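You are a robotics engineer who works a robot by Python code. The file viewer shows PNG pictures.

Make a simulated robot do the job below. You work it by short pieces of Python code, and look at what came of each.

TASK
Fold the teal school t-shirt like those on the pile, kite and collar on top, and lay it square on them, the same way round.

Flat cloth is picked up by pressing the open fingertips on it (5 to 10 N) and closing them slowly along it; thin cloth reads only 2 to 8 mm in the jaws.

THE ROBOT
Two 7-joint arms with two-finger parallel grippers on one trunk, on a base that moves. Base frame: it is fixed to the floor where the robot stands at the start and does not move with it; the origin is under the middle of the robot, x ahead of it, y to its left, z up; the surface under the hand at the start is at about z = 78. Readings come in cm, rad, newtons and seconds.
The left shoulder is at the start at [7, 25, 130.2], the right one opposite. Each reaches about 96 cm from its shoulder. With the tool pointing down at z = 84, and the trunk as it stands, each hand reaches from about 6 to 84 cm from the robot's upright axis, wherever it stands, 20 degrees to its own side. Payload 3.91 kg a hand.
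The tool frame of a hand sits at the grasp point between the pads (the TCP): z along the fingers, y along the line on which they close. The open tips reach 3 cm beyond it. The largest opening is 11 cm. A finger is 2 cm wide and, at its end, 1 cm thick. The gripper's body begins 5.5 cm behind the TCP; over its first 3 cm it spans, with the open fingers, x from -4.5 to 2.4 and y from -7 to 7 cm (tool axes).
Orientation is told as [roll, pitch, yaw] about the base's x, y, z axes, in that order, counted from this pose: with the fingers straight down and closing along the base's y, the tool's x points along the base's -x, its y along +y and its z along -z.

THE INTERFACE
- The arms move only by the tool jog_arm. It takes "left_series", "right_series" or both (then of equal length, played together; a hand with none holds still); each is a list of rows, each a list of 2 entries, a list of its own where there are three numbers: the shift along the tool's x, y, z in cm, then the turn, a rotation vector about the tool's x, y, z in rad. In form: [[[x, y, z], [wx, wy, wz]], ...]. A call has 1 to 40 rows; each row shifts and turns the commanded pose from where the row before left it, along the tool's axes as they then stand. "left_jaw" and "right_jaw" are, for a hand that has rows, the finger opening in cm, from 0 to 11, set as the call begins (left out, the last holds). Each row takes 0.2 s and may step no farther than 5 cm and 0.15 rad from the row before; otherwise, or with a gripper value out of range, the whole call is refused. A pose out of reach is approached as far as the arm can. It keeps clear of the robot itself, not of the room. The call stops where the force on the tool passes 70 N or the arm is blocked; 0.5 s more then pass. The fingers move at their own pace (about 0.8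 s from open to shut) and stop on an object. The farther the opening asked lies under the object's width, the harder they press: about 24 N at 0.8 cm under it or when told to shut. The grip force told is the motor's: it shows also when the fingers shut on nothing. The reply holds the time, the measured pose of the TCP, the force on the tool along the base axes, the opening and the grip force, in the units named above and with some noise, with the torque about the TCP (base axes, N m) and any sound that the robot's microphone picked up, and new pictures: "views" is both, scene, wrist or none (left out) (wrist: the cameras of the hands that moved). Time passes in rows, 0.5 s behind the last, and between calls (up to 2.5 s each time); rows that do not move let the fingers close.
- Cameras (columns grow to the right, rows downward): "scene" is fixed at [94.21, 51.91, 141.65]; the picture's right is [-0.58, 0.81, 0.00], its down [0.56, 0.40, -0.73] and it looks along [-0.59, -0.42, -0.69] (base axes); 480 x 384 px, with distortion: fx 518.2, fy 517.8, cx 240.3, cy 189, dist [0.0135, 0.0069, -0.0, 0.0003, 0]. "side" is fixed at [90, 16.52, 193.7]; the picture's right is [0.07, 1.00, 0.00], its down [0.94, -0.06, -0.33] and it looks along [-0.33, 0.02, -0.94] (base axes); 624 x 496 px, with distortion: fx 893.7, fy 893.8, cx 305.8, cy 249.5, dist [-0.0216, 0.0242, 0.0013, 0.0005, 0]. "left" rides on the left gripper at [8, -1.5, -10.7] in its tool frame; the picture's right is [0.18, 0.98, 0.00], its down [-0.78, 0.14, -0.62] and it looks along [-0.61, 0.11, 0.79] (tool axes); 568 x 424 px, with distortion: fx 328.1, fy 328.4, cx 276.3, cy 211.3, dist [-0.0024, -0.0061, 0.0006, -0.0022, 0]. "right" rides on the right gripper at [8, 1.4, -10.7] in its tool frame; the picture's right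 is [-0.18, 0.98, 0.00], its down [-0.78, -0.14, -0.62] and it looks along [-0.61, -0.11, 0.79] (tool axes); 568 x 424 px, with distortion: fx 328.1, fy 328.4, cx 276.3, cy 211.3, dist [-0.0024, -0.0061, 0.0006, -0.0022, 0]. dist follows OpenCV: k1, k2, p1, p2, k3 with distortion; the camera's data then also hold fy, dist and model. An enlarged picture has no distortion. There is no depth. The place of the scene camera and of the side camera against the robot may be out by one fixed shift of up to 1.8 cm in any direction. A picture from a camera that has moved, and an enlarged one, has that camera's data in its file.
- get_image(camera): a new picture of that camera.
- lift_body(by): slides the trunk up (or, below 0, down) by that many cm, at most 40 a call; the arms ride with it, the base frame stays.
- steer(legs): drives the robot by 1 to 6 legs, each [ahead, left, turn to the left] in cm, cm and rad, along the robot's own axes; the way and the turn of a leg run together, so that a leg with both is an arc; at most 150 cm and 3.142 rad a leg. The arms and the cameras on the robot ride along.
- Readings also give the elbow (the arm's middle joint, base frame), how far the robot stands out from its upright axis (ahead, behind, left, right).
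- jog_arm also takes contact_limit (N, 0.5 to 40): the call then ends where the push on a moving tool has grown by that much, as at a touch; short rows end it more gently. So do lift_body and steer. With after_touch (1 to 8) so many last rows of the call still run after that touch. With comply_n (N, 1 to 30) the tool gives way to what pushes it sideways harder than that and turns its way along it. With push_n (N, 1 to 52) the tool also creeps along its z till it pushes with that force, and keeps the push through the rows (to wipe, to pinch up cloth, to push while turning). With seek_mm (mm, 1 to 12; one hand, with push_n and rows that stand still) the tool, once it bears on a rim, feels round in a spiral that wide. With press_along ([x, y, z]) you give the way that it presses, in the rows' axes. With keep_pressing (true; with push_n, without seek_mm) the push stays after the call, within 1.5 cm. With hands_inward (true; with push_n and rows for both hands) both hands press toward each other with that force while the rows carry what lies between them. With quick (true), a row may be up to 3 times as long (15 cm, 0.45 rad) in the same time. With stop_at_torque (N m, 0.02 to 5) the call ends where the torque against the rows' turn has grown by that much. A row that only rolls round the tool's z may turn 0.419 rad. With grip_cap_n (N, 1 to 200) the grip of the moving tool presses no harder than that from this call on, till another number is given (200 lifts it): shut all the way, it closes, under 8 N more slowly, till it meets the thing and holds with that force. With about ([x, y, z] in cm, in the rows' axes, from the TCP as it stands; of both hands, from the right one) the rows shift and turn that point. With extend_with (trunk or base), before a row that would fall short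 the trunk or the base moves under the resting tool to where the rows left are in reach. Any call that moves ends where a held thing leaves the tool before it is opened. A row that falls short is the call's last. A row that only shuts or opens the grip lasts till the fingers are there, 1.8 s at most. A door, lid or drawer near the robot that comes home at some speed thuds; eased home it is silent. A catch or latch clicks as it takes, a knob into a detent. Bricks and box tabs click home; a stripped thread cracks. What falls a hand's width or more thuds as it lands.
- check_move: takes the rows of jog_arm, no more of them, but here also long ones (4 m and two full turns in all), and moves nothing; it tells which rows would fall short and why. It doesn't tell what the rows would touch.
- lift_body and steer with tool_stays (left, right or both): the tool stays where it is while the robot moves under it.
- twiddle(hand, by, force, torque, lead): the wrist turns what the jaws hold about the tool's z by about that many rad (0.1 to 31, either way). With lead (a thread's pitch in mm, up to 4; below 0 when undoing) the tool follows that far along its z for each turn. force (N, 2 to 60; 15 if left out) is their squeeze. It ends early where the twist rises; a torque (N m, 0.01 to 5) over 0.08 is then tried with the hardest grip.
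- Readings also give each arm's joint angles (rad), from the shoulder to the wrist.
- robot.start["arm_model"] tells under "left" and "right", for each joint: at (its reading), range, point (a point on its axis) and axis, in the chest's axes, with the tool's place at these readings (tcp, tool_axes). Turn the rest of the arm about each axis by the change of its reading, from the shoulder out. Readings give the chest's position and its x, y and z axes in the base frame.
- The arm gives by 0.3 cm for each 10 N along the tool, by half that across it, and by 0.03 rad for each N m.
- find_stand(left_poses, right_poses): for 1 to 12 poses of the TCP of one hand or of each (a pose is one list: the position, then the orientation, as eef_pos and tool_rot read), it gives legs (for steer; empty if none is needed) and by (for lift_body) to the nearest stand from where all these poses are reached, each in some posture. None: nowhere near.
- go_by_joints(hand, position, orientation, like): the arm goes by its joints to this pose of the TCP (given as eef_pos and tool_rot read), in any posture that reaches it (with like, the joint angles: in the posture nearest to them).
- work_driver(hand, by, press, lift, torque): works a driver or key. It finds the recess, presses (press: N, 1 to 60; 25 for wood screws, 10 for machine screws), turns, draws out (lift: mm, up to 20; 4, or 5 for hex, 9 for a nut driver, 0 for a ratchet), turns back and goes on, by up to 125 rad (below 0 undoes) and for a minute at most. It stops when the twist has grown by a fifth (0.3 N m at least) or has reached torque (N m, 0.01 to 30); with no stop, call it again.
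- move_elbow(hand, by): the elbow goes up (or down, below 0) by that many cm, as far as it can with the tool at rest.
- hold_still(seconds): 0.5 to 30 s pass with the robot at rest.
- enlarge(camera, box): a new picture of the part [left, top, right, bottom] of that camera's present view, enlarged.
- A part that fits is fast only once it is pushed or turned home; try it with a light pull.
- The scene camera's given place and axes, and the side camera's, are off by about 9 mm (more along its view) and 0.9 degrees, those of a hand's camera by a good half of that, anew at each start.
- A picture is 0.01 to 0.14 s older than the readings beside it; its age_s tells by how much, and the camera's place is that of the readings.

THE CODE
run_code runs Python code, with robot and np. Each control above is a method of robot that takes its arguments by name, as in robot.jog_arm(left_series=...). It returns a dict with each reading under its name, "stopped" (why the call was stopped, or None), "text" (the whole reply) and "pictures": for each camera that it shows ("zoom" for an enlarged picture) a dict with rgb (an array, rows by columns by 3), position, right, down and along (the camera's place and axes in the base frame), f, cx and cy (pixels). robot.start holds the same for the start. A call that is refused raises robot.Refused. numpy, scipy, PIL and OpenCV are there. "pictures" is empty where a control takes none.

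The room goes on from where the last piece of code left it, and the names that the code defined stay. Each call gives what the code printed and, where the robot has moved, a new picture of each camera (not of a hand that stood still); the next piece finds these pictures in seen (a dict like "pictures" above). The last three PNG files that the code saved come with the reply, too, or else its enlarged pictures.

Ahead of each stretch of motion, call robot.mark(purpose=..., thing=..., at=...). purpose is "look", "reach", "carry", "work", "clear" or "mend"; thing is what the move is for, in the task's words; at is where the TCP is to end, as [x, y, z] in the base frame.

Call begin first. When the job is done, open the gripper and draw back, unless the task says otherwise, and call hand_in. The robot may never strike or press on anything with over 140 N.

Request:
begin()

```text
The code runs in /workdir/runs/start0.
t: 0.0
left_eef_pos: [42.28, 39.36, 109.78]
left_tool_rot: [0.0, 0.009, 0.005]
left_contact_force: [0.0, 0.0, 0.0]
left_ft_torque: [0.0, 0.0, 0.0]
left_finger_gap: 11.0
left_grasp_force: 0.1
left_joint angles: [-0.41, 2.217, 0.054, 2.225, 1.857, -0.906, 0.716]
left_elbow: [18.49, 56.88, 151.5]
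right_eef_pos: [60.52, -0.89, 103.29]
right_tool_rot: [0.0, 0.006, -0.009]
right_contact_force: [0.0, 0.0, 0.0]
right_ft_torque: [0.0, 0.0, 0.0]
right_finger_gap: 11.0
right_grasp_force: 0.1
right_joint angles: [1.152, 0.25, -1.185, 1.511, -2.002, 1.799, -2.0]
right_elbow: [43.1, -33.1, 114.89]
trunk travel left (down, up): [-73.7, 20.3]
robot x, y, heading: [0.56, -0.08, -0.003]
stands out: [66.0, 29.0, 66.0, 41.0]
chest position: [0.47, 0.16, 130.13]
chest axes: [[1.0, 0.0, -0.0036], [0.0, 1.0, -0.0013], [0.0036, 0.0013, 1.0]]
at 0 s; pictures: scene, right, left, side
```

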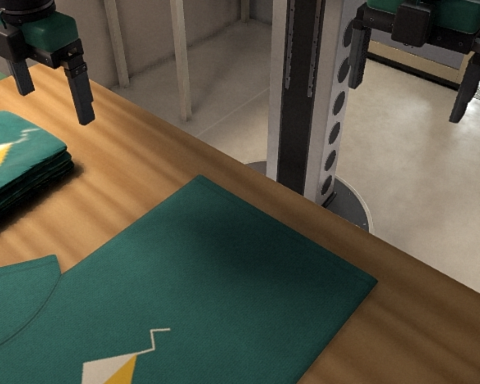

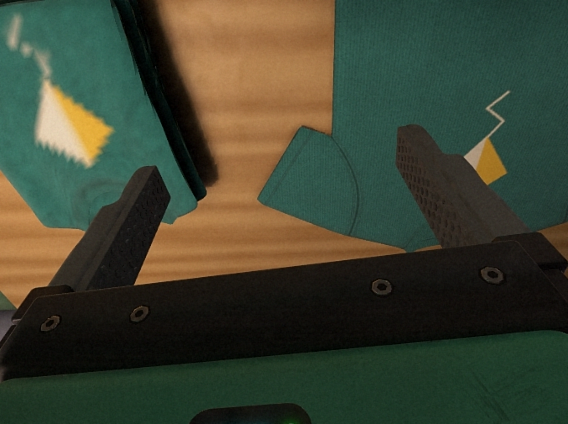

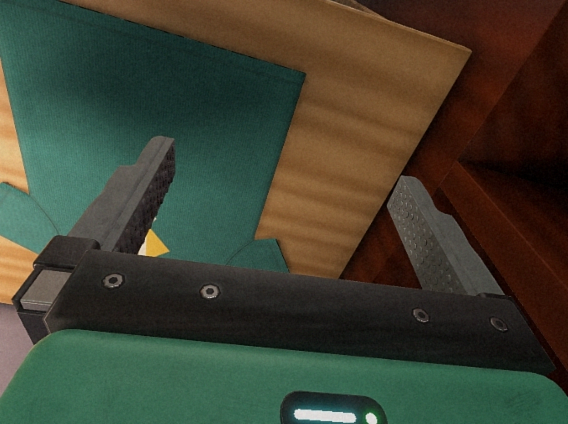

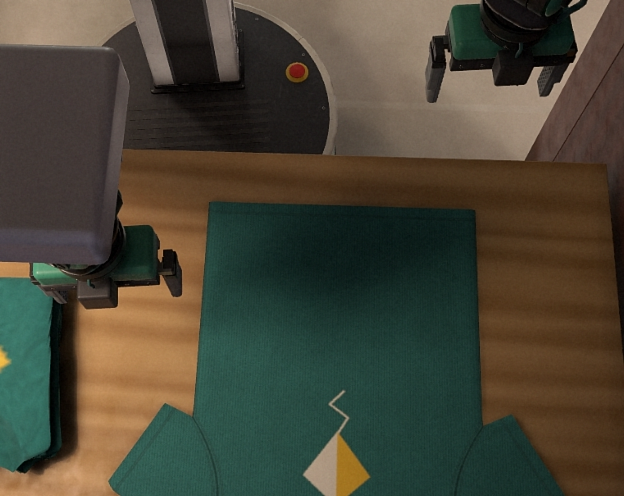

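```python
import numpy as np, cv2, os
from PIL import Image
print(robot.start.keys())
print(robot.start['text'])
for k,v in robot.start['pictures'].items():
    print(k, {a:b for a,b in v.items() if a!='rgb'})
print(robot.start['arm_model'])
for k,v in robot.start['pictures'].items():
    if k!='left':
        Image.fromarray(v['rgb']).resize((v['rgb'].shape[1]*2,v['rgb'].shape[0]*2),Image.LANCZOS).save(f's0_{k}.png')
```

```text
dict_keys(['stopped', 'text', 't', 'left_eef_pos', 'left_tool_rot', 'left_contact_force', 'left_ft_torque', 'left_finger_gap', 'left_grasp_force', 'left_joint angles', 'left_elbow', 'right_eef_pos', 'right_tool_rot', 'right_contact_force', 'right_ft_torque', 'right_finger_gap', 'right_grasp_force', 'right_joint angles', 'right_elbow', 'trunk travel left (down, up)', 'robot x, y, heading', 'stands out', 'chest position', 'chest axes', 'pictures', 'arm_model'])
t: 0.0
left_eef_pos: [42.28, 39.36, 109.78]
left_tool_rot: [0.0, 0.009, 0.005]
left_contact_force: [0.0, 0.0, 0.0]
left_ft_torque: [0.0, 0.0, 0.0]
left_finger_gap: 11.0
left_grasp_force: 0.1
left_joint angles: [-0.41, 2.217, 0.054, 2.225, 1.857, -0.906, 0.716]
left_elbow: [18.49, 56.88, 151.5]
right_eef_pos: [60.52, -0.89, 103.29]
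right_tool_rot: [0.0, 0.006, -0.009]
right_contact_force: [0.0, 0.0, 0.0]
right_ft_torque: [0.0, 0.0, 0.0]
right_finger_gap: 11.0
right_grasp_force: 0.1
right_joint angles: [1.152, 0.25, -1.185, 1.511, -2.002, 1.799, -2.0]
right_elbow: [43.1, -33.1, 114.89]
trunk travel left (down, up): [-73.7, 20.3]
robot x, y, heading: [0.56, -0.08, -0.003]
stands out: [66.0, 29.0, 66.0, 41.0]
chest position: [0.47, 0.16, 130.13]
chest axes: [[1.0, 0.0, -0.0036], [0.0, 1.0, -0.0013], [0.0036, 0.0013, 1.0]]
scene {'position': array([ 94.21,  51.91, 141.65]), 'right': array([-0.5818,  0.8134,  0.    ]), 'down': array([ 0.5589,  0.3998, -0.7265]), 'along': array([-0.5909, -0.4227, -0.6871]), 'f': 518.2, 'cx': 240.3, 'cy': 189.0, 'fy': 517.8, 'dist': array([ 0.0135,  0.0069, -0.    ,  0.0003,  0.    ]), 'model': 'radial', 'age_s': 0.119}
right {'position': array([ 52.55,   0.56, 114.01]), 'right': array([ 0.1874,  0.9823, -0.0015]), 'down': array([ 0.7775, -0.1475,  0.6114]), 'along': array([ 0.6003, -0.1157, -0.7913]), 'f': 328.1, 'cx': 276.3, 'cy': 211.3, 'fy': 328.4, 'dist': array([-0.0024, -0.0061,  0.0006, -0.0022,  0.    ]), 'model': 'radial', 'age_s': 0.034}
left {'position': array([ 34.32,  37.87, 120.5 ]), 'right': array([-0.1832,  0.9831,  0.0013]), 'down': array([0.7799, 0.1446, 0.6091]), 'along': array([ 0.5985,  0.1126, -0.7931]), 'f': 328.1, 'cx': 276.3, 'cy': 211.3, 'fy': 328.4, 'dist': array([-0.0024, -0.0061,  0.0006, -0.0022,  0.    ]), 'model': 'radial', 'age_s': 0.054}
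side {'position': array([ 90.  ,  16.52, 193.7 ]), 'right': array([0.0663, 0.9978, 0.    ]), 'down': array([ 0.9404, -0.0624, -0.3344]), 'along': array([-0.3336,  0.0222, -0.9424]), 'f': 893.7, 'cx': 305.8, 'cy': 249.5, 'fy': 893.8, 'dist': array([-0.0216,  0.0242,  0.0013,  0.0005,  0.    ]), 'model': 'radial', 'age_s': 0.078}
{'left': {'at': [-0.41033, 2.21657, 0.05358, 2.22512, 1.85633, -0.90565, 0.71541], 'range': [[-1.15192, 2.96706], [-0.40143, 2.56563], [-2.56563, 2.56563], [0.03491, 2.51327], [-2.86234, 2.86234], [-2.00713, 2.00713], [-3.00197, 3.00197]], 'point': [[6.53, 17.27, 0.08], [6.53, 24.83, 0.09], [9.39, 34.4, 6.74], [17.92, 56.68, 21.53], [26.49, 51.86, 14.64], [41.5, 39.01, -0.94], [41.49, 39.02, -6.44]], 'axis': [[0.0, -1.0, -0.0013], [0.9184, 0.0005, -0.3955], [-0.238, -0.7979, -0.5538], [-0.2662, 0.6019, -0.7529], [-0.5963, 0.5108, 0.6193], [-0.6517, -0.7585, -0.0019], [0.0007, -0.0031, 1.0]], 'slides': [False, False, False, False, False, False, False], 'tcp': [41.48, 39.07, -19.94], 'tool_axes': [[-1.0, -0.0057, 0.0007], [-0.0057, 1.0, 0.0031], [-0.0007, 0.0031, -1.0]]}, 'right': {'at': [1.15192, 0.24906, -1.18455, 1.51163, -2.00119, 1.79961, -2.00015], 'range': [[-1.15192, 2.96706], [-0.40143, 2.56563], [-2.56563, 2.56563], [0.03491, 2.51327], [-2.86234, 2.86234], [-2.00713, 2.00713], [-3.00197, 3.00197]], 'point': [[6.53, -17.61, 0.03], [6.53, -25.17, 0.02], [17.17, -28.13, -4.67], [42.72, -33.22, -15.12], [49.34, -23.38, -13.21], [59.72, -1.21, -7.41], [59.73, -1.2, -12.91]], 'axis': [[0.0, -1.0, -0.0013], [-0.4034, 0.0012, -0.915], [0.8868, -0.246, -0.3913], [0.2887, -0.3663, 0.8846], [0.4128, 0.8813, 0.2302], [-0.9055, 0.4243, -0.0005], [0.0019, 0.0029, -1.0]], 'slides': [False, False, False, False, False, False, False], 'tcp': [59.76, -1.16,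 -26.41], 'tool_axes': [[-1.0, 0.0087, -0.0019], [0.0087, 1.0, 0.0029], [0.0019, 0.0029, -1.0]]}}
at 0 s; pictures: s0_scene.png, s0_right.png, s0_side.png
```

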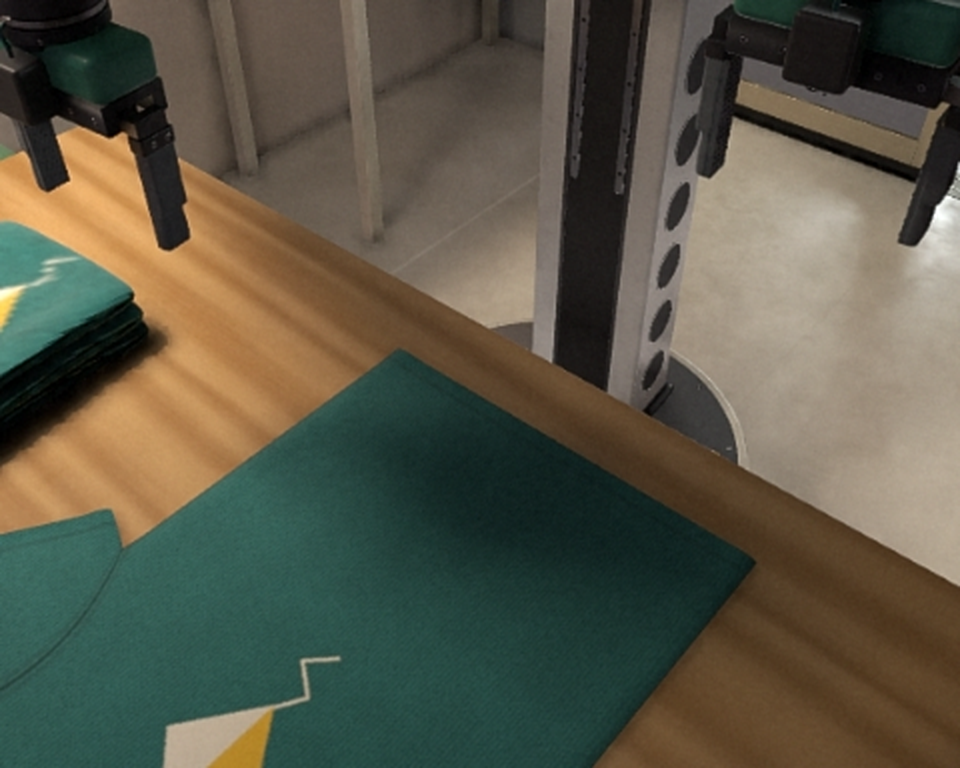

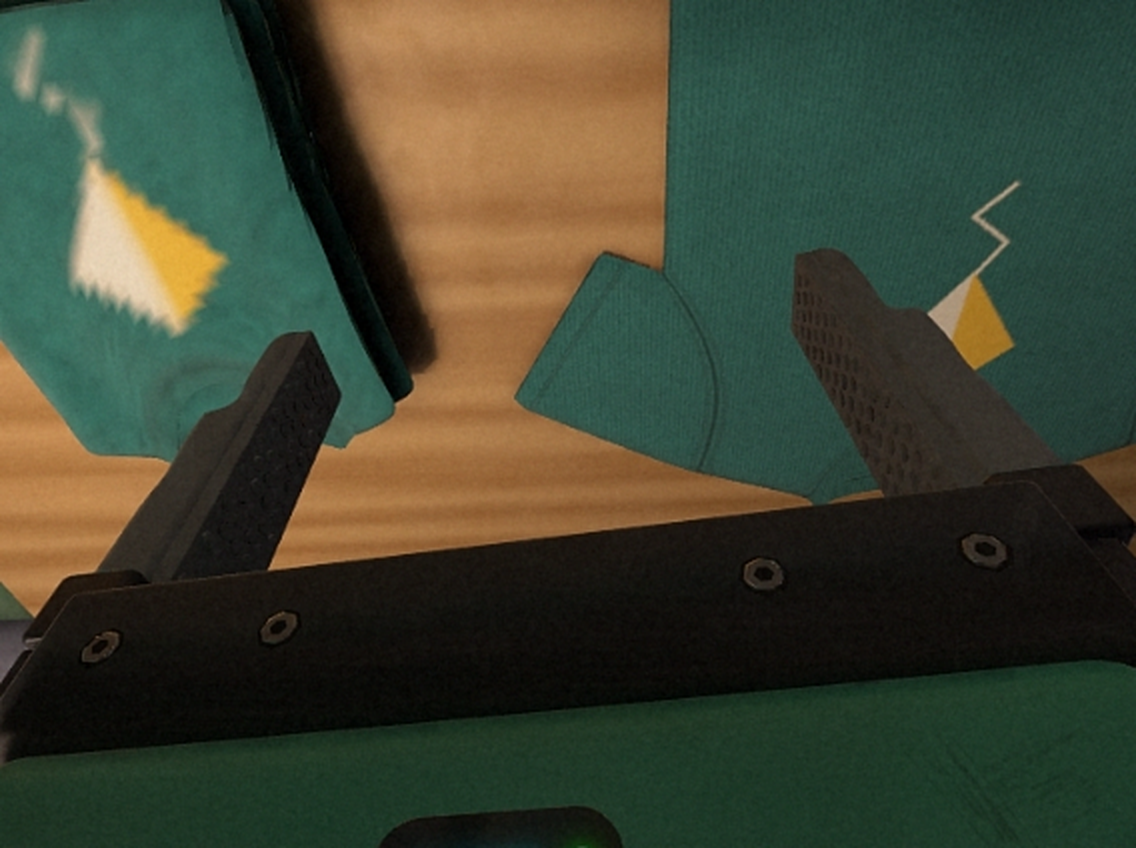

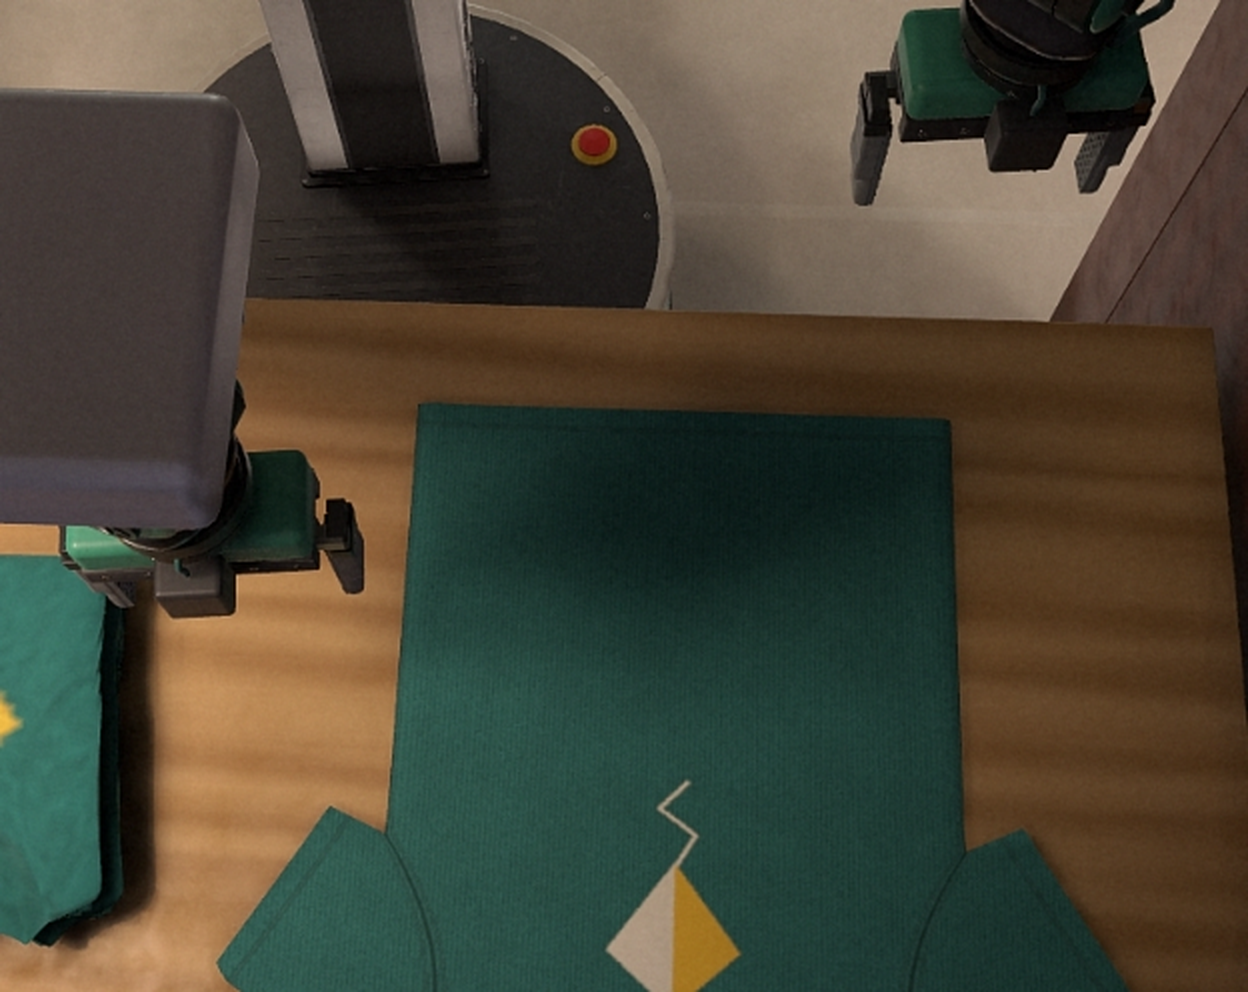

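```python
def proj(cam,P):
    P=np.asarray(P,float); d=P-cam['position']
    x=d@cam['right'];y=d@cam['down'];z=d@cam['along']
    xn=x/z;yn=y/z
    k=cam.get('dist',None)
    if k is not None and len(k):
        r2=xn*xn+yn*yn
        rad=1+k[0]*r2+k[1]*r2*r2+k[4]*r2**3
        xd=xn*rad+2*k[2]*xn*yn+k[3]*(r2+2*xn*xn)
        yd=yn*rad+k[2]*(r2+2*yn*yn)+2*k[3]*xn*yn
    else: xd,yd=xn,yn
    u=cam['f']*xd+cam['cx'];v=cam.get('fy',cam['f'])*yd+cam['cy']
    u=np.where(z>0,u,-1e4)
    return np.stack([u,v],-1)
def ray(cam,uv):
    K=np.array([[cam['f'],0,cam['cx']],[0,cam.get('fy',cam['f']),cam['cy']],[0,0,1]])
    k=cam.get('dist',None)
    p=cv2.undistortPoints(np.array([[uv]],float),K,None if k is None else np.array(k,float))[0,0]
    d=p[0]*cam['right']+p[1]*cam['down']+cam['along']
    return d/np.linalg.norm(d)
def onz(cam,uv,z=78.):
    d=ray(cam,uv);return cam['position']+d*(z-cam['position'][2])/d[2]
def tri(obs):
    A=np.zeros((3,3));b=np.zeros(3)
    for c,uv in obs:
        d=ray(c,uv);M=np.eye(3)-np.outer(d,d);A+=M;b+=M@c['position']
    P=np.linalg.solve(A,b)
    return P,[np.round(proj(c,P)-uv,1) for c,uv in obs]
def ortho(cam,z=78.,xr=(30,105),yr=(-45,60),s=10,grid=True,gain=1.0):
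    # picture: down = +x, right = +y (like the side camera)
    xs=np.arange(xr[0],xr[1],1/s);ys=np.arange(yr[0],yr[1],1/s)
    X,Y=np.meshgrid(xs,ys,indexing='ij')
    uv=proj(cam,np.stack([X,Y,np.full_like(X,z)],-1)).astype(np.float32)
    im=cv2.remap(cam['rgb'],uv[...,0],uv[...,1],cv2.INTER_CUBIC)
    im=np.clip(im.astype(float)*gain,0,255).astype(np.uint8).copy()
    if grid:
        ov=im.copy()
        for x in range(int(np.ceil(xr[0]/5))*5,int(xr[1]),5):
            r=int(round((x-xr[0])*s));cv2.line(ov,(0,r),(im.shape[1],r),(255,255,255),1)
        for y in range(int(np.ceil(yr[0]/5))*5,int(yr[1]),5):
            c=int(round((y-yr[0])*s));cv2.line(ov,(c,0),(c,im.shape[0]),(255,255,255),1)
        im=cv2.addWeighted(ov,0.22,im,0.78,0)
        for x in range(int(np.ceil(xr[0]/5))*5,int(xr[1]),5):
            r=int(round((x-xr[0])*s));cv2.putText(im,str(x),(2,r+4),0,0.4,(255,255,0),1)
        for y in range(int(np.ceil(yr[0]/5))*5,int(yr[1]),5):
            c=int(round((y-yr[0])*s));cv2.putText(im,str(y),(c-8,12),0,0.4,(255,255,0),1)
    return im
def save(im,n): Image.fromarray(im).save(n)
S0=robot.start['pictures']
save(ortho(S0['side'],gain=1.3),'o_side.png');save(ortho(S0['right'],gain=1.3),'o_right.png');save(ortho(S0['left'],gain=1.3),'o_left.png')
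```

```text
at 0 s; pictures: o_side.png, o_right.png, o_left.png
```

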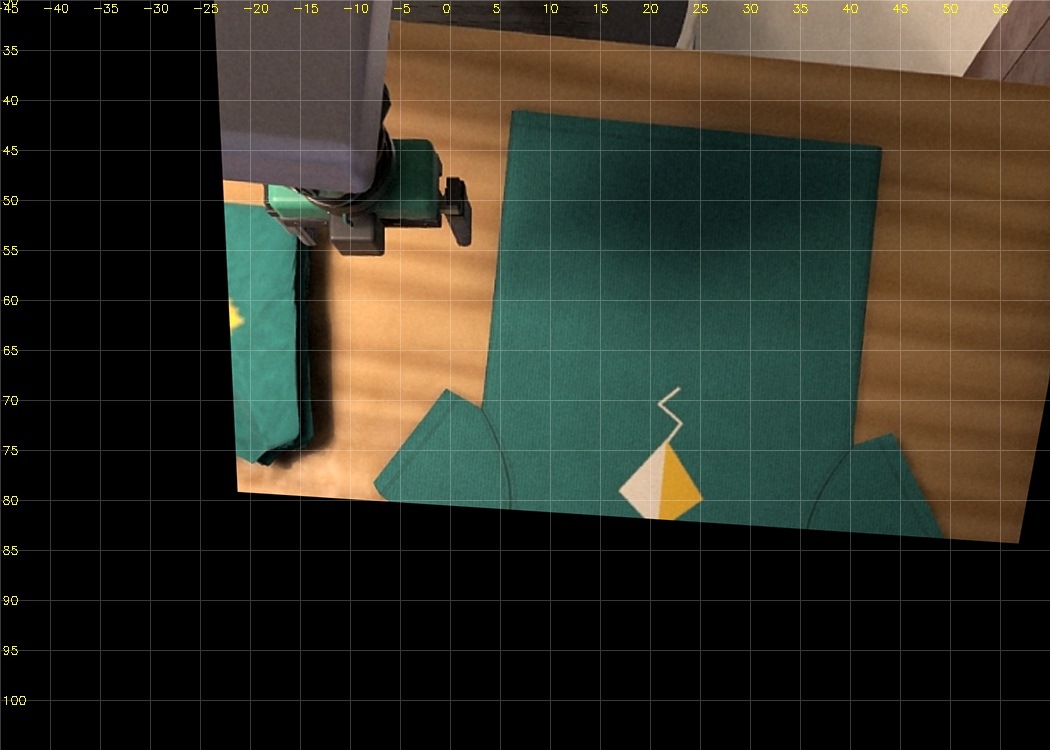

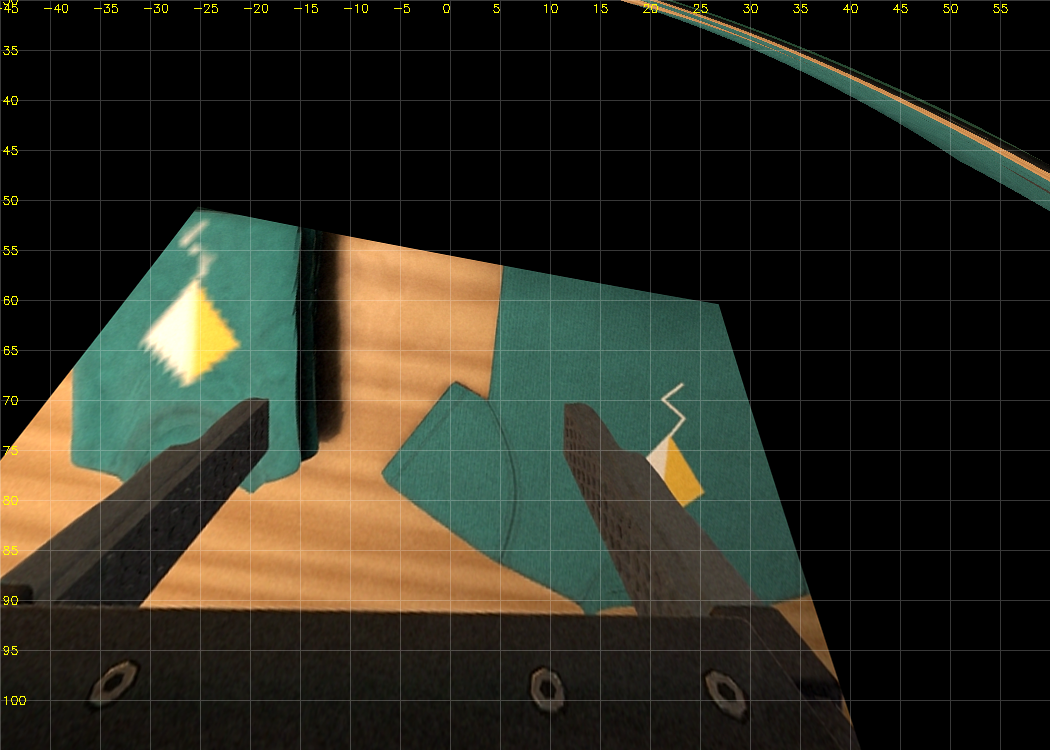

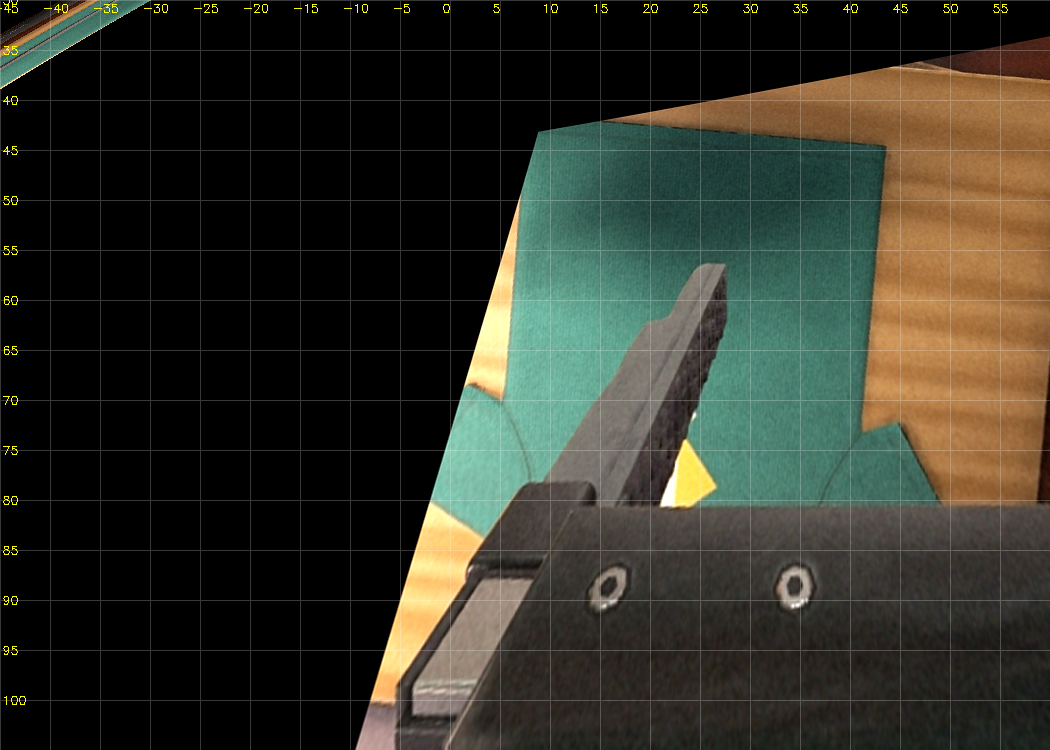

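```python
r=robot.enlarge(camera='scene',box=[0,90,130,230]); Z1=r['pictures']['zoom']
r=robot.enlarge(camera='right',box=[0,0,260,260]); Z2=r['pictures']['zoom']
r=robot.enlarge(camera='side',box=[0,260,200,496]); Z3=r['pictures']['zoom']
print({a:b for a,b in Z1.items() if a!='rgb'},Z1['rgb'].shape)
def br(im,g=0.6): return (255*(im/255.)**g).astype(np.uint8)
save(br(Z1['rgb']),'z1.png');save(br(Z2['rgb']),'z2.png');save(br(Z3['rgb']),'z3.png')
```

```text
{'position': array([ 94.21,  51.91, 141.65]), 'right': array([-0.5818,  0.8134,  0.    ]), 'down': array([ 0.5589,  0.3998, -0.7265]), 'along': array([-0.5909, -0.4227, -0.6871]), 'f': 1421.3, 'cx': 672.4, 'cy': 271.3, 'age_s': 0.119} (384, 480, 3)
at 0 s; pictures: z1.png, z2.png, z3.png
```

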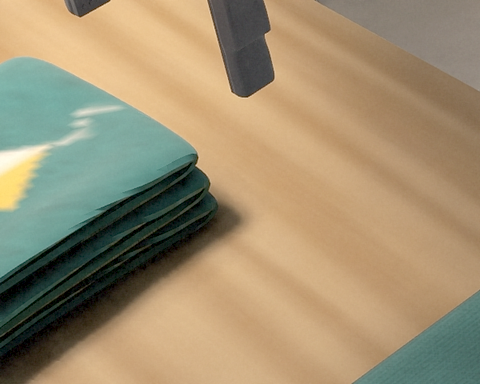

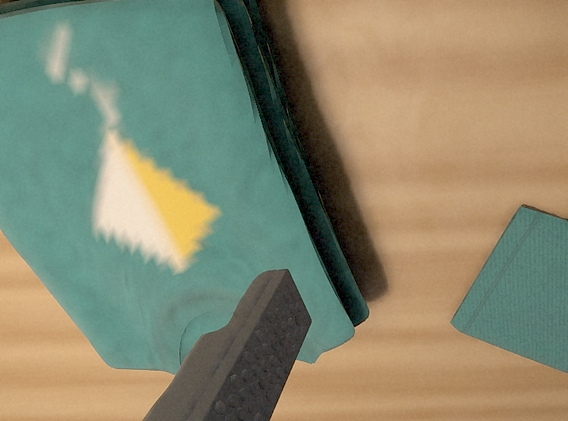

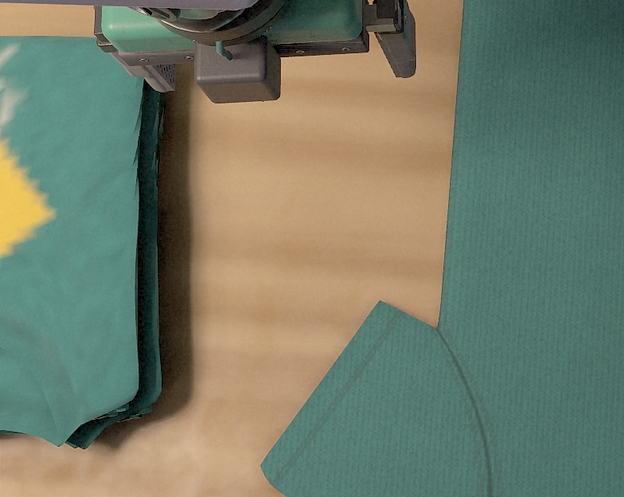

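```python
r=robot.enlarge(camera='side',box=[0,20,240,330]); save(br(r['pictures']['zoom']['rgb']),'z1.png')
r=robot.enlarge(camera='side',box=[400,0,624,260]); save(br(r['pictures']['zoom']['rgb']),'z2.png')
save(cv2.resize(br(S0['left']['rgb'],0.5),None,fx=2,fy=2,interpolation=cv2.INTER_CUBIC),'z3.png')
```

```text
at 0 s; pictures: z1.png, z2.png, z3.png
```

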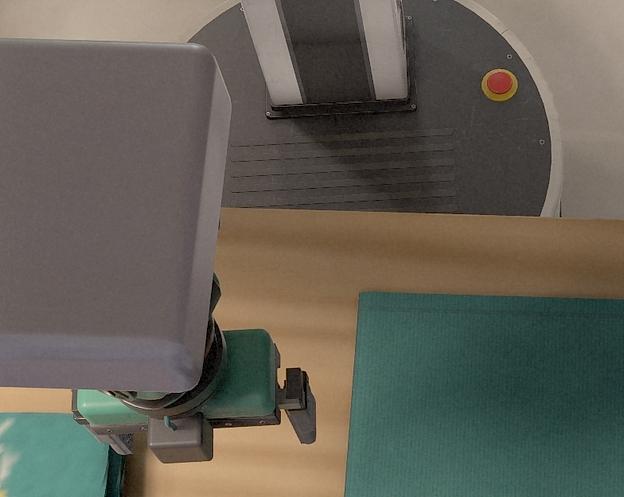

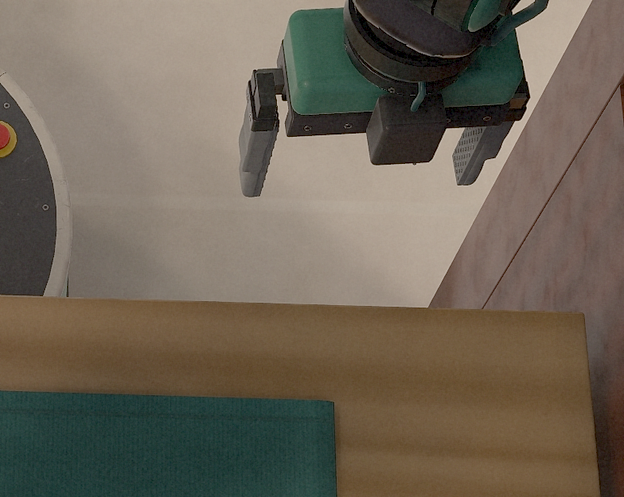

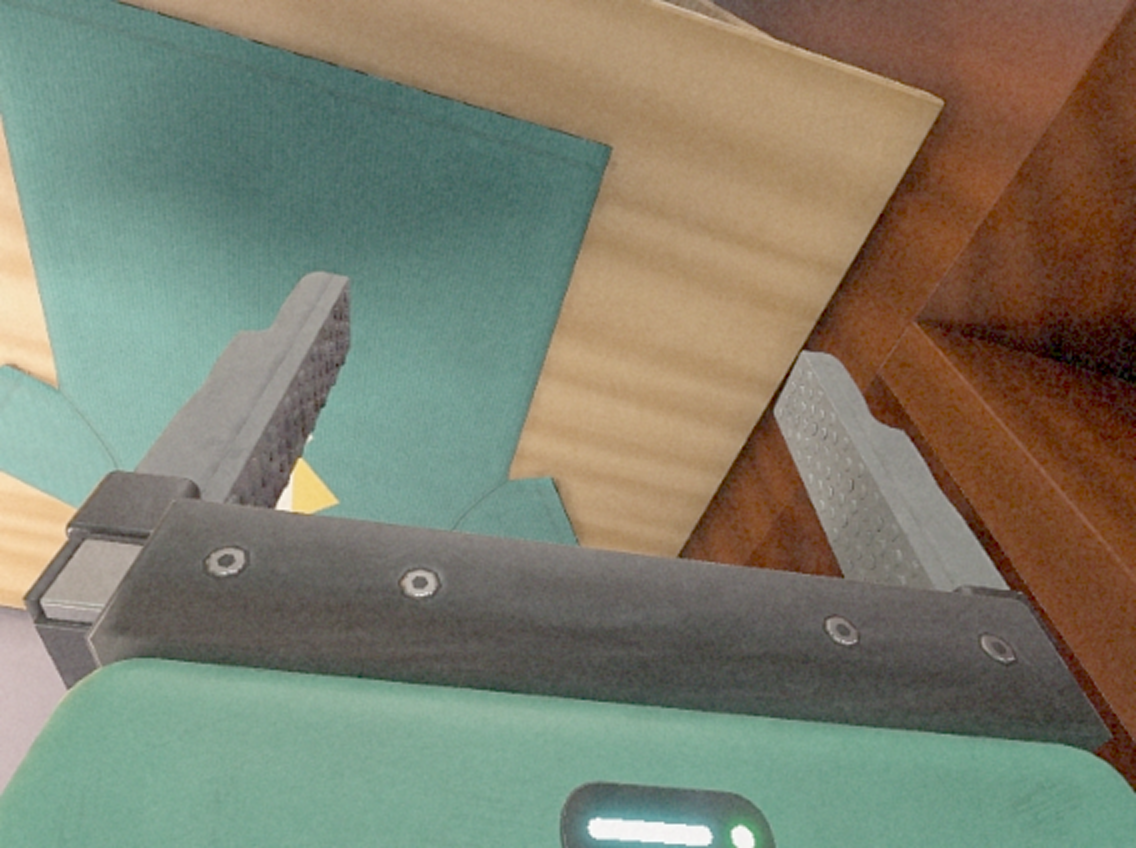

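```python
np.set_printoptions(precision=2,suppress=True,linewidth=150)
sd,sc,cr,cl=S0['side'],S0['scene'],S0['right'],S0['left']
print('cabinet floor line',onz(sd,(526,160),0),onz(sd,(608,0),0))
print('table corner',onz(sd,(606,164)),onz(cl,(471,50)),tri([(sd,(606,164)),(cl,(471,50))]))
print('table left edge',onz(cl,(340,278)), 'far edge',onz(cl,(5,303)),onz(cr,(16,308)),onz(cr,(0,291)))
print('near edge',onz(sd,(125,149)),onz(sc,(480,293)),onz(sc,(40,63)),onz(sc,(0,78)))
print('hemR',tri([(sd,(209.3,201.7)),(sc,(200,174.3))]))
print('hemL',tri([(sd,(475.3,209.7)),(sc,(378,281)),(cl,(305.5,73.5))]))
print('sleeve in',tri([(sd,(165.3,403.3)),(sc,(54.7,254.5)),(cr,(302.7,125.5)),(cl,(3,182.5))]))
print('armpit',tri([(sd,(193,416.5)),(sc,(61.5,273.5)),(cr,(332,135.5)),(cl,(29.5,194))]))
print('tail',tri([(sd,(344.5,390.5)),(sc,(170,329.3)),(cr,(509.5,91))]))
print('kite tip',tri([(sd,(339,432.5)),(sc,(137,354)),(cr,(488,137.5)),(cl,(150,229.5))]))
print('pile kite right',tri([(sd,(10.5,361)),(cr,(114,130))]))
print('pile collar tip',tri([(sd,(14,471)),(cr,(172,223.5))]))
print('pile near corner',tri([(sc,(66,147)),(cr,(110,-1))]))
for z in (140,150,160,170,180):
    print(z,[onz(sd,p,z) for p in [(122,47),(130,82),(108,263),(0,262),(0,44)]])
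for p in [(458,161),(440,187),(567,0),(567,195),(567,345)]:
    d=ray(cl,p); print(p,d,[cl['position']+d*(y-cl['position'][1])/d[1] for y in (66,70,75)])
```

```text
cabinet floor line [ 2.27 75.05  0.  ] [-41.2  102.85   0.  ]
table corner [38.96 62.79 78.  ] [38.31 62.34 78.  ] (array([38.42, 63.22, 76.66]), [array([-0.6,  0.4]), array([ 0.9, -0. ])])
table left edge [80.14 59.03 78.  ] far edge [100.21  -7.03  78.  ] [ 92.72 -54.78  78.  ] [ 87.97 -54.33  78.  ]
near edge [32.07 -5.6  78.  ] [37.09 54.35 78.  ] [ 31.63 -51.92  78.  ] [ 41.39 -53.86  78.  ]
hemR (array([42.34,  6.31, 80.42]), [array([-0.9,  1.8]), array([ 1.4, -0.7])])
hemL (array([44.81, 42.62, 79.3 ]), [array([-2.7, -2.6]), array([7.1, 3.4]), array([-6.9,  3.1])])
sleeve in (array([68.85,  0.08, 78.1 ]), [array([ 3. , -0.9]), array([9. , 7.1]), array([-3.9,  6.8]), array([-12.3,   0.4])])
armpit (array([70.67,  3.47, 77.87]), [array([ 2. , -1.4]), array([8.2, 7.1]), array([-2.9,  5.1]), array([-10.8,   1. ])])
tail (array([68.57, 22.53, 79.1 ]), [array([-3.2, -3.1]), array([4.3, 2. ]), array([-2.4,  6.5])])
kite tip (array([73.95, 22.01, 78.41]), [array([ 1.4, -1.9]), array([7.7, 7.8]), array([0.7, 3.6]), array([-9.9, -0.5])])
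pile kite right (array([ 63.16, -19.  ,  82.01]), [array([2.7, 1.3]), array([-4. , -0.3])])
pile collar tip (array([ 76.75, -18.2 ,  81.36]), [array([2.7, 0.7]), array([-2.7,  0.4])])
pile near corner (array([ 53.4 , -13.36,  84.3 ]), [array([7.2, 0.8]), array([-6.1, 14.9])])
140 [array([ 55.23,   6.02, 140.  ]), array([ 58.05,   6.58, 140.  ]), array([ 71.06,   5.19, 140.  ]), array([ 70.53,  -1.68, 140.  ]), array([ 54.39,  -2.49, 140.  ])]
150 [array([ 61.7 ,   7.98, 150.  ]), array([ 64.  ,   8.43, 150.  ]), array([ 74.59,   7.3 , 150.  ]), array([ 74.16,   1.71, 150.  ]), array([ 61.02,   1.05, 150.  ])]
160 [array([ 68.18,   9.93, 160.  ]), array([ 69.95,  10.28, 160.  ]), array([ 78.11,   9.41, 160.  ]), array([ 77.78,   5.1 , 160.  ]), array([ 67.65,   4.59, 160.  ])]
170 [array([ 74.65,  11.89, 170.  ]), array([ 75.9 ,  12.13, 170.  ]), array([ 81.64,  11.52, 170.  ]), array([ 81.41,   8.49, 170.  ]), array([ 74.28,   8.13, 170.  ])]
180 [array([ 81.13,  13.84, 180.  ]), array([ 81.85,  13.98, 180.  ]), array([ 85.17,  13.63, 180.  ]), array([ 85.03,  11.88, 180.  ]), array([ 80.92,  11.67, 180.  ])]
(458, 161) [ 0.33  0.55 -0.77] [array([50.92, 66.  , 81.41]), array([53.28, 70.  , 75.85]), array([56.23, 75.  , 68.91])]
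(440, 187) [ 0.4   0.53 -0.75] [array([55.55, 66.  , 80.86]), array([58.57, 70.  , 75.23]), array([62.34, 75.  , 68.18])]
(567, 0) [-0.05  0.6  -0.79] [array([31.89, 66.  , 83.55]), array([31.54, 70.  , 78.3 ]), array([31.11, 75.  , 71.73])]
(567, 195) [ 0.29  0.73 -0.61] [array([45.57, 66.  , 97.05]), array([47.17, 70.  , 93.71]), array([49.17, 75.  , 89.54])]
(567, 345) [ 0.54  0.75 -0.39] [array([ 54.43,  66.  , 106.07]), array([ 57.29,  70.  , 104.02]), array([ 60.87,  75.  , 101.45])]
at 0 s; pictures: none, as the robot has not moved
```

```python
r=robot.enlarge(camera='scene',box=[330,240,410,304]); save(br(r['pictures']['zoom']['rgb']),'z1.png')
r=robot.enlarge(camera='right',box=[330,170,568,280]); save(br(r['pictures']['zoom']['rgb']),'z2.png')
r=robot.enlarge(camera='scene',box=[10,130,90,200]); save(br(r['pictures']['zoom']['rgb'],0.45),'z3.png')
```

```text
at 0 s; pictures: z1.png, z2.png, z3.png
```

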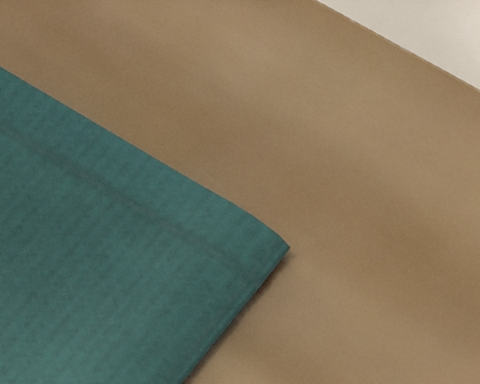

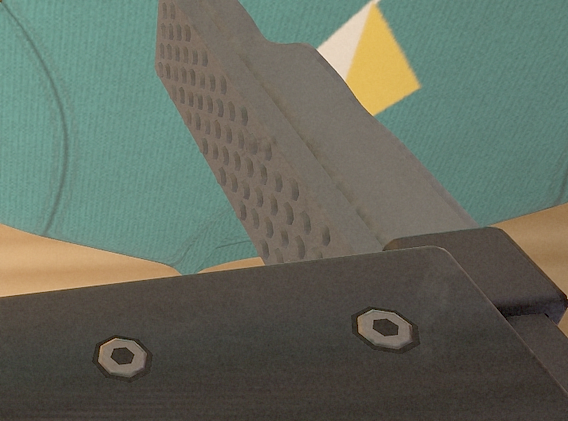

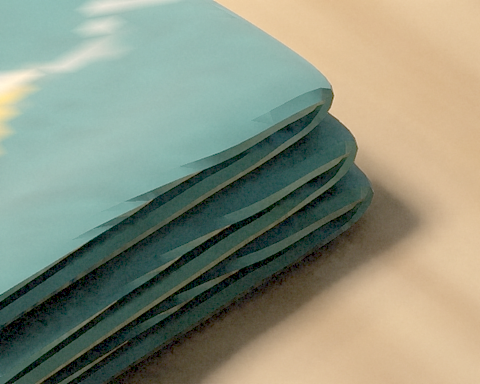

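```python
from scipy.spatial.transform import Rotation as Rot, Slerp, RotationSpline
from scipy.interpolate import CubicSpline, PchipInterpolator
from scipy.optimize import least_squares
R0=np.diag([-1.,1,-1])
def rpy2R(r): return Rot.from_euler('xyz',r).as_matrix()@R0
def R2rpy(R): return Rot.from_matrix(R@R0.T).as_euler('xyz')
def Rx(a): return Rot.from_rotvec([a,0,0]).as_matrix()
def Ry(a): return Rot.from_rotvec([0,a,0]).as_matrix()
def Rz(a): return Rot.from_rotvec([0,0,a]).as_matrix()
D=np.pi/180
AM=robot.start['arm_model']
def fk(h,q):
    m=AM[h];R=np.eye(3);t=np.zeros(3);pts=[]
    for i in range(7):
        p=np.array(m['point'][i]);a=np.array(m['axis'][i]);a=a/np.linalg.norm(a)
        pts.append(R@p+t)
        Ri=Rot.from_rotvec(a*(q[i]-m['at'][i])).as_matrix()
        t=R@(p-Ri@p)+t;R=R@Ri
    return R@np.array(m['tcp'])+t,R@np.array(m['tool_axes']).T,np.array(pts)
def ik(h,p,R,q0,elbow=None,w=0.02):
    rg=np.array(AM[h]['range'])
    def f(q):
        P,Q,pts=fk(h,q)
        e=[P-p,20*Rot.from_matrix(Q@R.T).as_rotvec(),0.02*(q-q0)]
        if elbow is not None: e.append(w*(pts[3]-elbow))
        return np.concatenate(e)
    s=least_squares(f,np.clip(q0,rg[:,0]+1e-3,rg[:,1]-1e-3),bounds=(rg[:,0],rg[:,1]))
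    return s.x,np.linalg.norm(s.fun[:6]),fk(h,s.x)[2]
st=robot.start
def pose(h): return np.array(st[h+'_eef_pos'],float),rpy2R(st[h+'_tool_rot'])
def rows_from(p0,Rs0,poses):
    rows=[];p,R=p0,Rs0
    for P,Q in poses:
        rows.append([list(map(float,R.T@(P-p))),list(map(float,Rot.from_matrix(R.T@Q).as_rotvec()))]);p,R=P,Q
    return rows
def ease(n,ramp=0.25):
    t=(np.arange(n)+0.5)/n
    v=np.minimum(1,np.minimum(t,1-t)/ramp);v=np.sin(v*np.pi/2)
    return np.cumsum(v)/v.sum()
def path(keys,n,knots=None,ramp=0.25):
    P=np.array([k[0] for k in keys],float)
    if knots is None:
        d=np.r_[0,np.cumsum(np.linalg.norm(np.diff(P,axis=0),axis=1)+1e-3)];knots=d/d[-1]
    u=np.clip(ease(n,ramp),0,1)
    pos=PchipInterpolator(knots,P)(u)
    rot=Slerp(knots,Rot.from_matrix([k[1] for k in keys]))(u).as_matrix()
    return list(zip(pos,rot))
def mkrows(h,keys,n,knots=None,ramp=0.25,start=None):
    s=start or pose(h)
    return rows_from(s[0],s[1],path([s]+keys,n,knots,ramp))
def rowmax(rows): return round(max(np.linalg.norm(r[0]) for r in rows),2),round(max(np.linalg.norm(r[1]) for r in rows),3)
def show(r):
    global st
    st=r
    print('t',r['t'],'stopped',r['stopped'])
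    for h in ('left','right'):
        print(h,np.array(r[h+'_eef_pos']),np.array(r[h+'_tool_rot'])/D,'F',r[h+'_contact_force'],'gap',r[h+'_finger_gap'],r[h+'_grasp_force'],'elb',r[h+'_elbow'],'q',r[h+'_joint angles'])
    print('base',r['robot x, y, heading'],'chest',r['chest position'])
    keys=set(r.keys())
    for l in r['text'].split('\n'):
        if l.split(':')[0] not in keys: print('  >',l)
# posture study in the chest frame (chest z 130)
for h,sg in (('left',1),('right',-1)):
    for yaw in (-90,90):
        q=np.array([0.3,1.2,-0.5*(-sg),1.9,0,0,0]) if False else np.array(AM[h]['at'])
        print(h,yaw)
        for (x,z,tl,yw) in [(33,95,0,0),(34,88,0,.5),(34,81,0,1),(36,105,10,1),(33,130,25,1),(29,130,25,1),(45,114,20,1),(62,98,10,1),(76,82,0,1)]:
            R=Ry(-tl*D)@Rz(yaw*yw*D)@R0
            q,e,pts=ik(h,np.array([x,17*sg,z-130.]),R,q)
            print('  ',x,z,'err %.2f'%e,q,'elbow',pts[3]+[0,0,130])
```

```text
left -90
   33 95 err 3.20 [-1.15  2.57  0.53  2.42  1.15 -0.71  1.83] elbow [ 38.34  45.75 142.52]
   34 88 err 7.86 [-1.15  2.57  0.37  2.35  1.04 -0.5   1.03] elbow [ 38.25  45.99 142.34]
   34 81 err 13.31 [-1.15  2.57  0.26  2.31  0.94 -0.37  0.27] elbow [ 38.18  46.16 142.23]
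   36 105 err 0.00 [-1.01  2.57  0.71  2.5   1.24 -0.94  0.33] elbow [ 36.31  45.49 147.13]
   33 130 err 1.03 [-0.16  2.48  0.86  2.51  2.1  -1.04 -0.15] elbow [ 12.86  48.23 161.97]
   29 130 err 3.05 [-0.07  2.52  0.88  2.51  2.28 -1.07 -0.21] elbow [ 10.01  46.94 163.3 ]
   45 114 err 0.00 [-0.75  2.57  0.71  2.37  1.45 -0.88  0.09] elbow [ 30.86  45.49 154.28]
   62 98 err 5.54 [-1.15  2.57  0.68  1.84  1.59 -0.65 -0.41] elbow [ 38.39  45.54 142.73]
   76 82 err 23.09 [-1.15  2.57  0.48  1.69  1.9  -0.36 -0.78] elbow [ 38.31  45.82 142.46]
left 90
   33 95 err 3.20 [-1.15  2.57  0.53  2.42  1.15 -0.71  1.83] elbow [ 38.34  45.75 142.52]
   34 88 err 7.85 [-1.15  2.57  0.37  2.35  1.04 -0.5   2.6 ] elbow [ 38.25  45.99 142.34]
   34 81 err 13.56 [-1.15  2.57  0.28  2.25  1.34 -0.34  3.  ] elbow [ 38.19  46.14 142.24]
   36 105 err 4.42 [-0.88  2.57  0.59  2.41  1.6  -0.74  3.  ] elbow [ 33.78  45.66 150.76]
   33 130 err 1.02 [-0.08  2.53  0.78  2.51  2.14 -0.97  2.93] elbow [ 10.68  46.46 163.54]
   29 130 err 3.04 [-0.05  2.53  0.86  2.51  2.29 -1.06  2.91] elbow [  9.53  46.61 163.57]
   45 114 err 2.17 [-0.7   2.57  0.66  2.31  1.62 -0.81  3.  ] elbow [ 29.7   45.56 155.34]
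   62 98 err 5.54 [-1.15  2.57  0.68  1.84  1.59 -0.65  2.73] elbow [ 38.39  45.54 142.73]
   76 82 err 23.10 [-1.15  2.57  0.48  1.69  1.89 -0.36  2.36] elbow [ 38.31  45.82 142.46]
right -90
   33 95 err 0.00 [ 0.77  0.83 -1.3   2.39 -2.17  1.71 -1.69] elbow [ 26.88 -53.33 110.11]
   34 88 err 0.00 [ 0.55  0.79 -1.22  2.25 -2.35  1.65 -1.06] elbow [ 22.73 -52.25 105.37]
   34 81 err 0.00 [ 0.33  0.72 -1.08  2.11 -2.53  1.6  -0.43] elbow [ 17.52 -50.17 100.73]
   36 105 err 0.00 [ 0.75  0.72 -0.96  2.5  -2.14  2.01 -0.15] elbow [ 28.65 -50.35 108.1 ]
   33 130 err 0.92 [ 2.51  0.82 -1.78  2.51 -1.2   1.41  0.05] elbow [ 23.6  -53.22 152.94]
   29 130 err 2.92 [ 2.79  0.74 -1.97  2.51 -0.99  1.28 -0.03] elbow [ 17.71 -50.91 158.59]
   45 114 err 0.00 [ 2.27  0.67 -2.28  2.36 -1.72  1.04  0.07] elbow [ 32.11 -48.73 149.87]
   62 98 err 0.00 [ 1.81  0.49 -2.28  1.68 -1.58  0.89 -0.4 ] elbow [ 41.79 -42.66 137.4 ]
   76 82 err 0.00 [ 1.27  0.1  -2.03  0.48 -1.27  1.09 -1.19] elbow [ 44.53 -27.37 117.58]
right 90
   33 95 err 0.00 [ 0.77  0.83 -1.3   2.39 -2.17  1.71 -1.69] elbow [ 26.88 -53.33 110.11]
   34 88 err 0.00 [ 0.82  0.83 -1.52  2.25 -2.27  1.5  -2.49] elbow [ 27.54 -53.29 110.75]
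   34 81 err 0.00 [ 1.25  0.67 -2.19  2.11 -2.28  1.07 -3.  ] elbow [ 36.93 -48.75 118.88]
   36 105 err 0.00 [ 1.7   0.81 -1.96  2.5  -1.93  1.35 -2.97] elbow [ 35.39 -52.78 132.97]
   33 130 err 0.92 [ 2.13  0.83 -1.38  2.51 -1.26  1.67 -3.  ] elbow [ 30.5  -53.29 145.46]
   29 130 err 2.92 [ 2.37  0.8  -1.54  2.51 -1.09  1.56 -3.  ] elbow [ 26.8  -52.46 151.19]
   45 114 err 0.18 [ 2.5   0.43 -2.57  2.37 -1.67  0.71 -3.  ] elbow [ 29.7  -40.97 158.61]
   62 98 err 4.48 [ 1.97  0.33 -2.57  1.82 -1.87  0.63 -3.  ] elbow [ 42.3  -37.3  143.32]
   76 82 err 10.82 [ 1.55  0.2  -2.57  1.22 -1.98  0.44 -3.  ] elbow [ 45.89 -32.13 127.57]
at 0 s; pictures: none, as the robot has not moved
```

```python
def branches(h,p,R,elbow,n=30,seed=0):
    rg=np.array(AM[h]['range']);rs=np.random.RandomState(seed);out=[]
    for i in range(n):
        q0=rs.uniform(rg[:,0],rg[:,1])
        q,e,pts=ik(h,p,R,q0,elbow,w=0.05)
        q,e,pts=ik(h,p,R,q,elbow,w=0.02)
        if e<0.1 and not any(np.abs(q-o[0]).max()<0.25 for o in out): out.append((q,pts[3]))
    return out
for h,sg in (('left',1),('right',-1)):
    for q,el in branches(h,np.array([34,17*sg,95-130.]),R0,np.array([22,52*sg,-18.])):
        print(h,q,el+[0,0,130])
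```

```text
left [ 0.72  0.82 -1.22  2.37 -2.18  1.73 -1.75] [ 25.99  52.84 109.1 ]
left [ 0.72  0.82 -1.22  2.37  0.96 -1.73  1.4 ] [ 25.99  52.84 109.1 ]
right [ 0.73  0.81 -1.23  2.37 -2.18  1.74 -1.74] [ 26.27 -52.88 108.89]
right [ 0.73  0.81 -1.23  2.37  0.96 -1.74  1.4 ] [ 26.26 -52.89 108.9 ]
at 0 s; pictures: none, as the robot has not moved
```

```python
qa=np.array(AM['left']['at']);qb=np.array([0.72,0.82,-1.22,2.37,0.96,-1.73,1.4])
for u in np.linspace(0,1,9):
    P,Q,pts=fk('left',qa+(qb-qa)*u);print(P+[0,0,130],Q[:,2],pts[3]+[0,0,130])
for h,sg,q in (('left',1,qb.copy()),('right',-1,np.array([0.73,0.81,-1.23,2.37,-2.18,1.74,-1.74]))):
    print(h)
    for (x,z,tl,yw) in [(36,88,0,.5),(36,81,0,1),(38,105,0,1),(33,125,10,1),(31,131,10,1),(45,117,20,1),(62,100,10,1),(78,83,0,1),(78,83,15,1)]:
        R=Ry(-tl*D)@Rz(-90*yw*D)@R0
        q,e,pts=ik(h,np.array([x,16.5*sg,z-130.]),R,q,np.array([25,50*sg,-15.]),w=0.005)
        print('  ',x,z,'err %.2f'%e,q,'elbow',pts[3]+[0,0,130])
rows=mkrows('right',[(np.array([33,-16.5,96.]),R0)],12)
print(rowmax(rows),robot.check_move(right_series=rows)['text'])
```

```text
[ 41.48  39.07 110.06] [-0.  0. -1.] [ 17.92  56.68 151.53]
[ 38.32  42.79 107.92] [-0.03 -0.   -1.  ] [ 13.16  60.54 146.96]
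[ 35.46  43.83 104.68] [-0.06 -0.03 -1.  ] [  9.83  63.22 141.01]
[ 33.44  42.4  101.05] [-0.1  -0.07 -0.99] [  8.28  64.62 134.23]
[32.44 38.97 97.75] [-0.13 -0.1  -0.99] [  8.68  64.72 127.25]
[32.32 34.12 95.31] [-0.14 -0.11 -0.98] [ 10.98  63.51 120.72]
[32.79 28.47 94.06] [-0.13 -0.09 -0.99] [ 14.94  61.05 115.22]
[33.5  22.58 94.03] [-0.09 -0.06 -0.99] [ 20.13  57.45 111.25]
[34.15 16.89 95.09] [ 0.01 -0.01 -1.  ] [ 26.02  52.82 109.1 ]
left
   36 88 err 0.00 [ 0.87  0.81 -1.54  2.21  0.91 -1.48  0.63] elbow [ 28.82  52.55 111.68]
   36 81 err 0.00 [ 0.88  0.77 -1.7   2.07  0.82 -1.31 -0.14] elbow [ 29.54  51.35 110.82]
   38 105 err 0.00 [ 0.94  0.77 -1.09  2.36  1.26 -1.88 -0.13] elbow [ 31.36  51.32 113.19]
   33 125 err 0.00 [ 1.49  0.7  -0.93  2.5   1.85 -2.01  0.23] elbow [ 38.16  49.36 128.82]
   31 131 err 0.00 [ 1.68  0.68 -0.88  2.45  2.06 -2.01  0.29] elbow [ 38.31  48.74 134.84]
   45 117 err 0.00 [ 1.13  0.7  -0.93  2.35  1.19 -2.01 -0.19] elbow [ 35.76  49.36 117.94]
   62 100 err 0.00 [ 1.03  0.59 -1.13  1.69  1.   -1.63 -0.62] elbow [ 36.43  45.65 113.47]
   78 83 err 0.10 [ 1.17 -0.06 -1.1   0.11  1.04 -1.22 -1.4 ] elbow [ 43.57  20.68 115.43]
   78 83 err 0.00 [ 1.07  0.24 -1.32  0.76  1.   -1.08 -1.  ] elbow [ 41.3   32.48 111.76]
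right
   36 88 err 0.00 [ 0.86  0.81 -1.52  2.21 -2.24  1.49 -0.94] elbow [ 28.78 -52.6  111.15]
   36 81 err 0.00 [ 0.86  0.77 -1.68  2.07 -2.32  1.33 -0.15] elbow [ 29.38 -51.47 110.28]
   38 105 err 0.00 [ 0.94  0.76 -1.1   2.36 -1.88  1.89 -0.13] elbow [ 31.67 -51.32 113.04]
   33 125 err 0.00 [ 1.49  0.69 -0.94  2.5  -1.29  2.01  0.24] elbow [ 38.48 -49.29 128.87]
   31 131 err 0.00 [ 1.68  0.67 -0.89  2.44 -1.08  2.01  0.3 ] elbow [ 38.61 -48.65 134.88]
   45 117 err 0.00 [ 1.15  0.69 -0.94  2.35 -1.95  2.01 -0.18] elbow [ 36.06 -49.42 118.04]
   62 100 err 0.00 [ 1.04  0.59 -1.13  1.69 -2.14  1.64 -0.61] elbow [ 36.59 -45.75 113.39]
   78 83 err 0.12 [ 1.17 -0.06 -1.15  0.11 -2.06  1.22 -1.39] elbow [ 43.56 -20.82 115.42]
   78 83 err 0.00 [ 1.07  0.24 -1.32  0.76 -2.14  1.08 -1.  ] elbow [ 41.38 -32.61 111.75]
(np.float64(3.29), np.float64(0.001)) every row is in reach
at 0 s; pictures: scene, side
```

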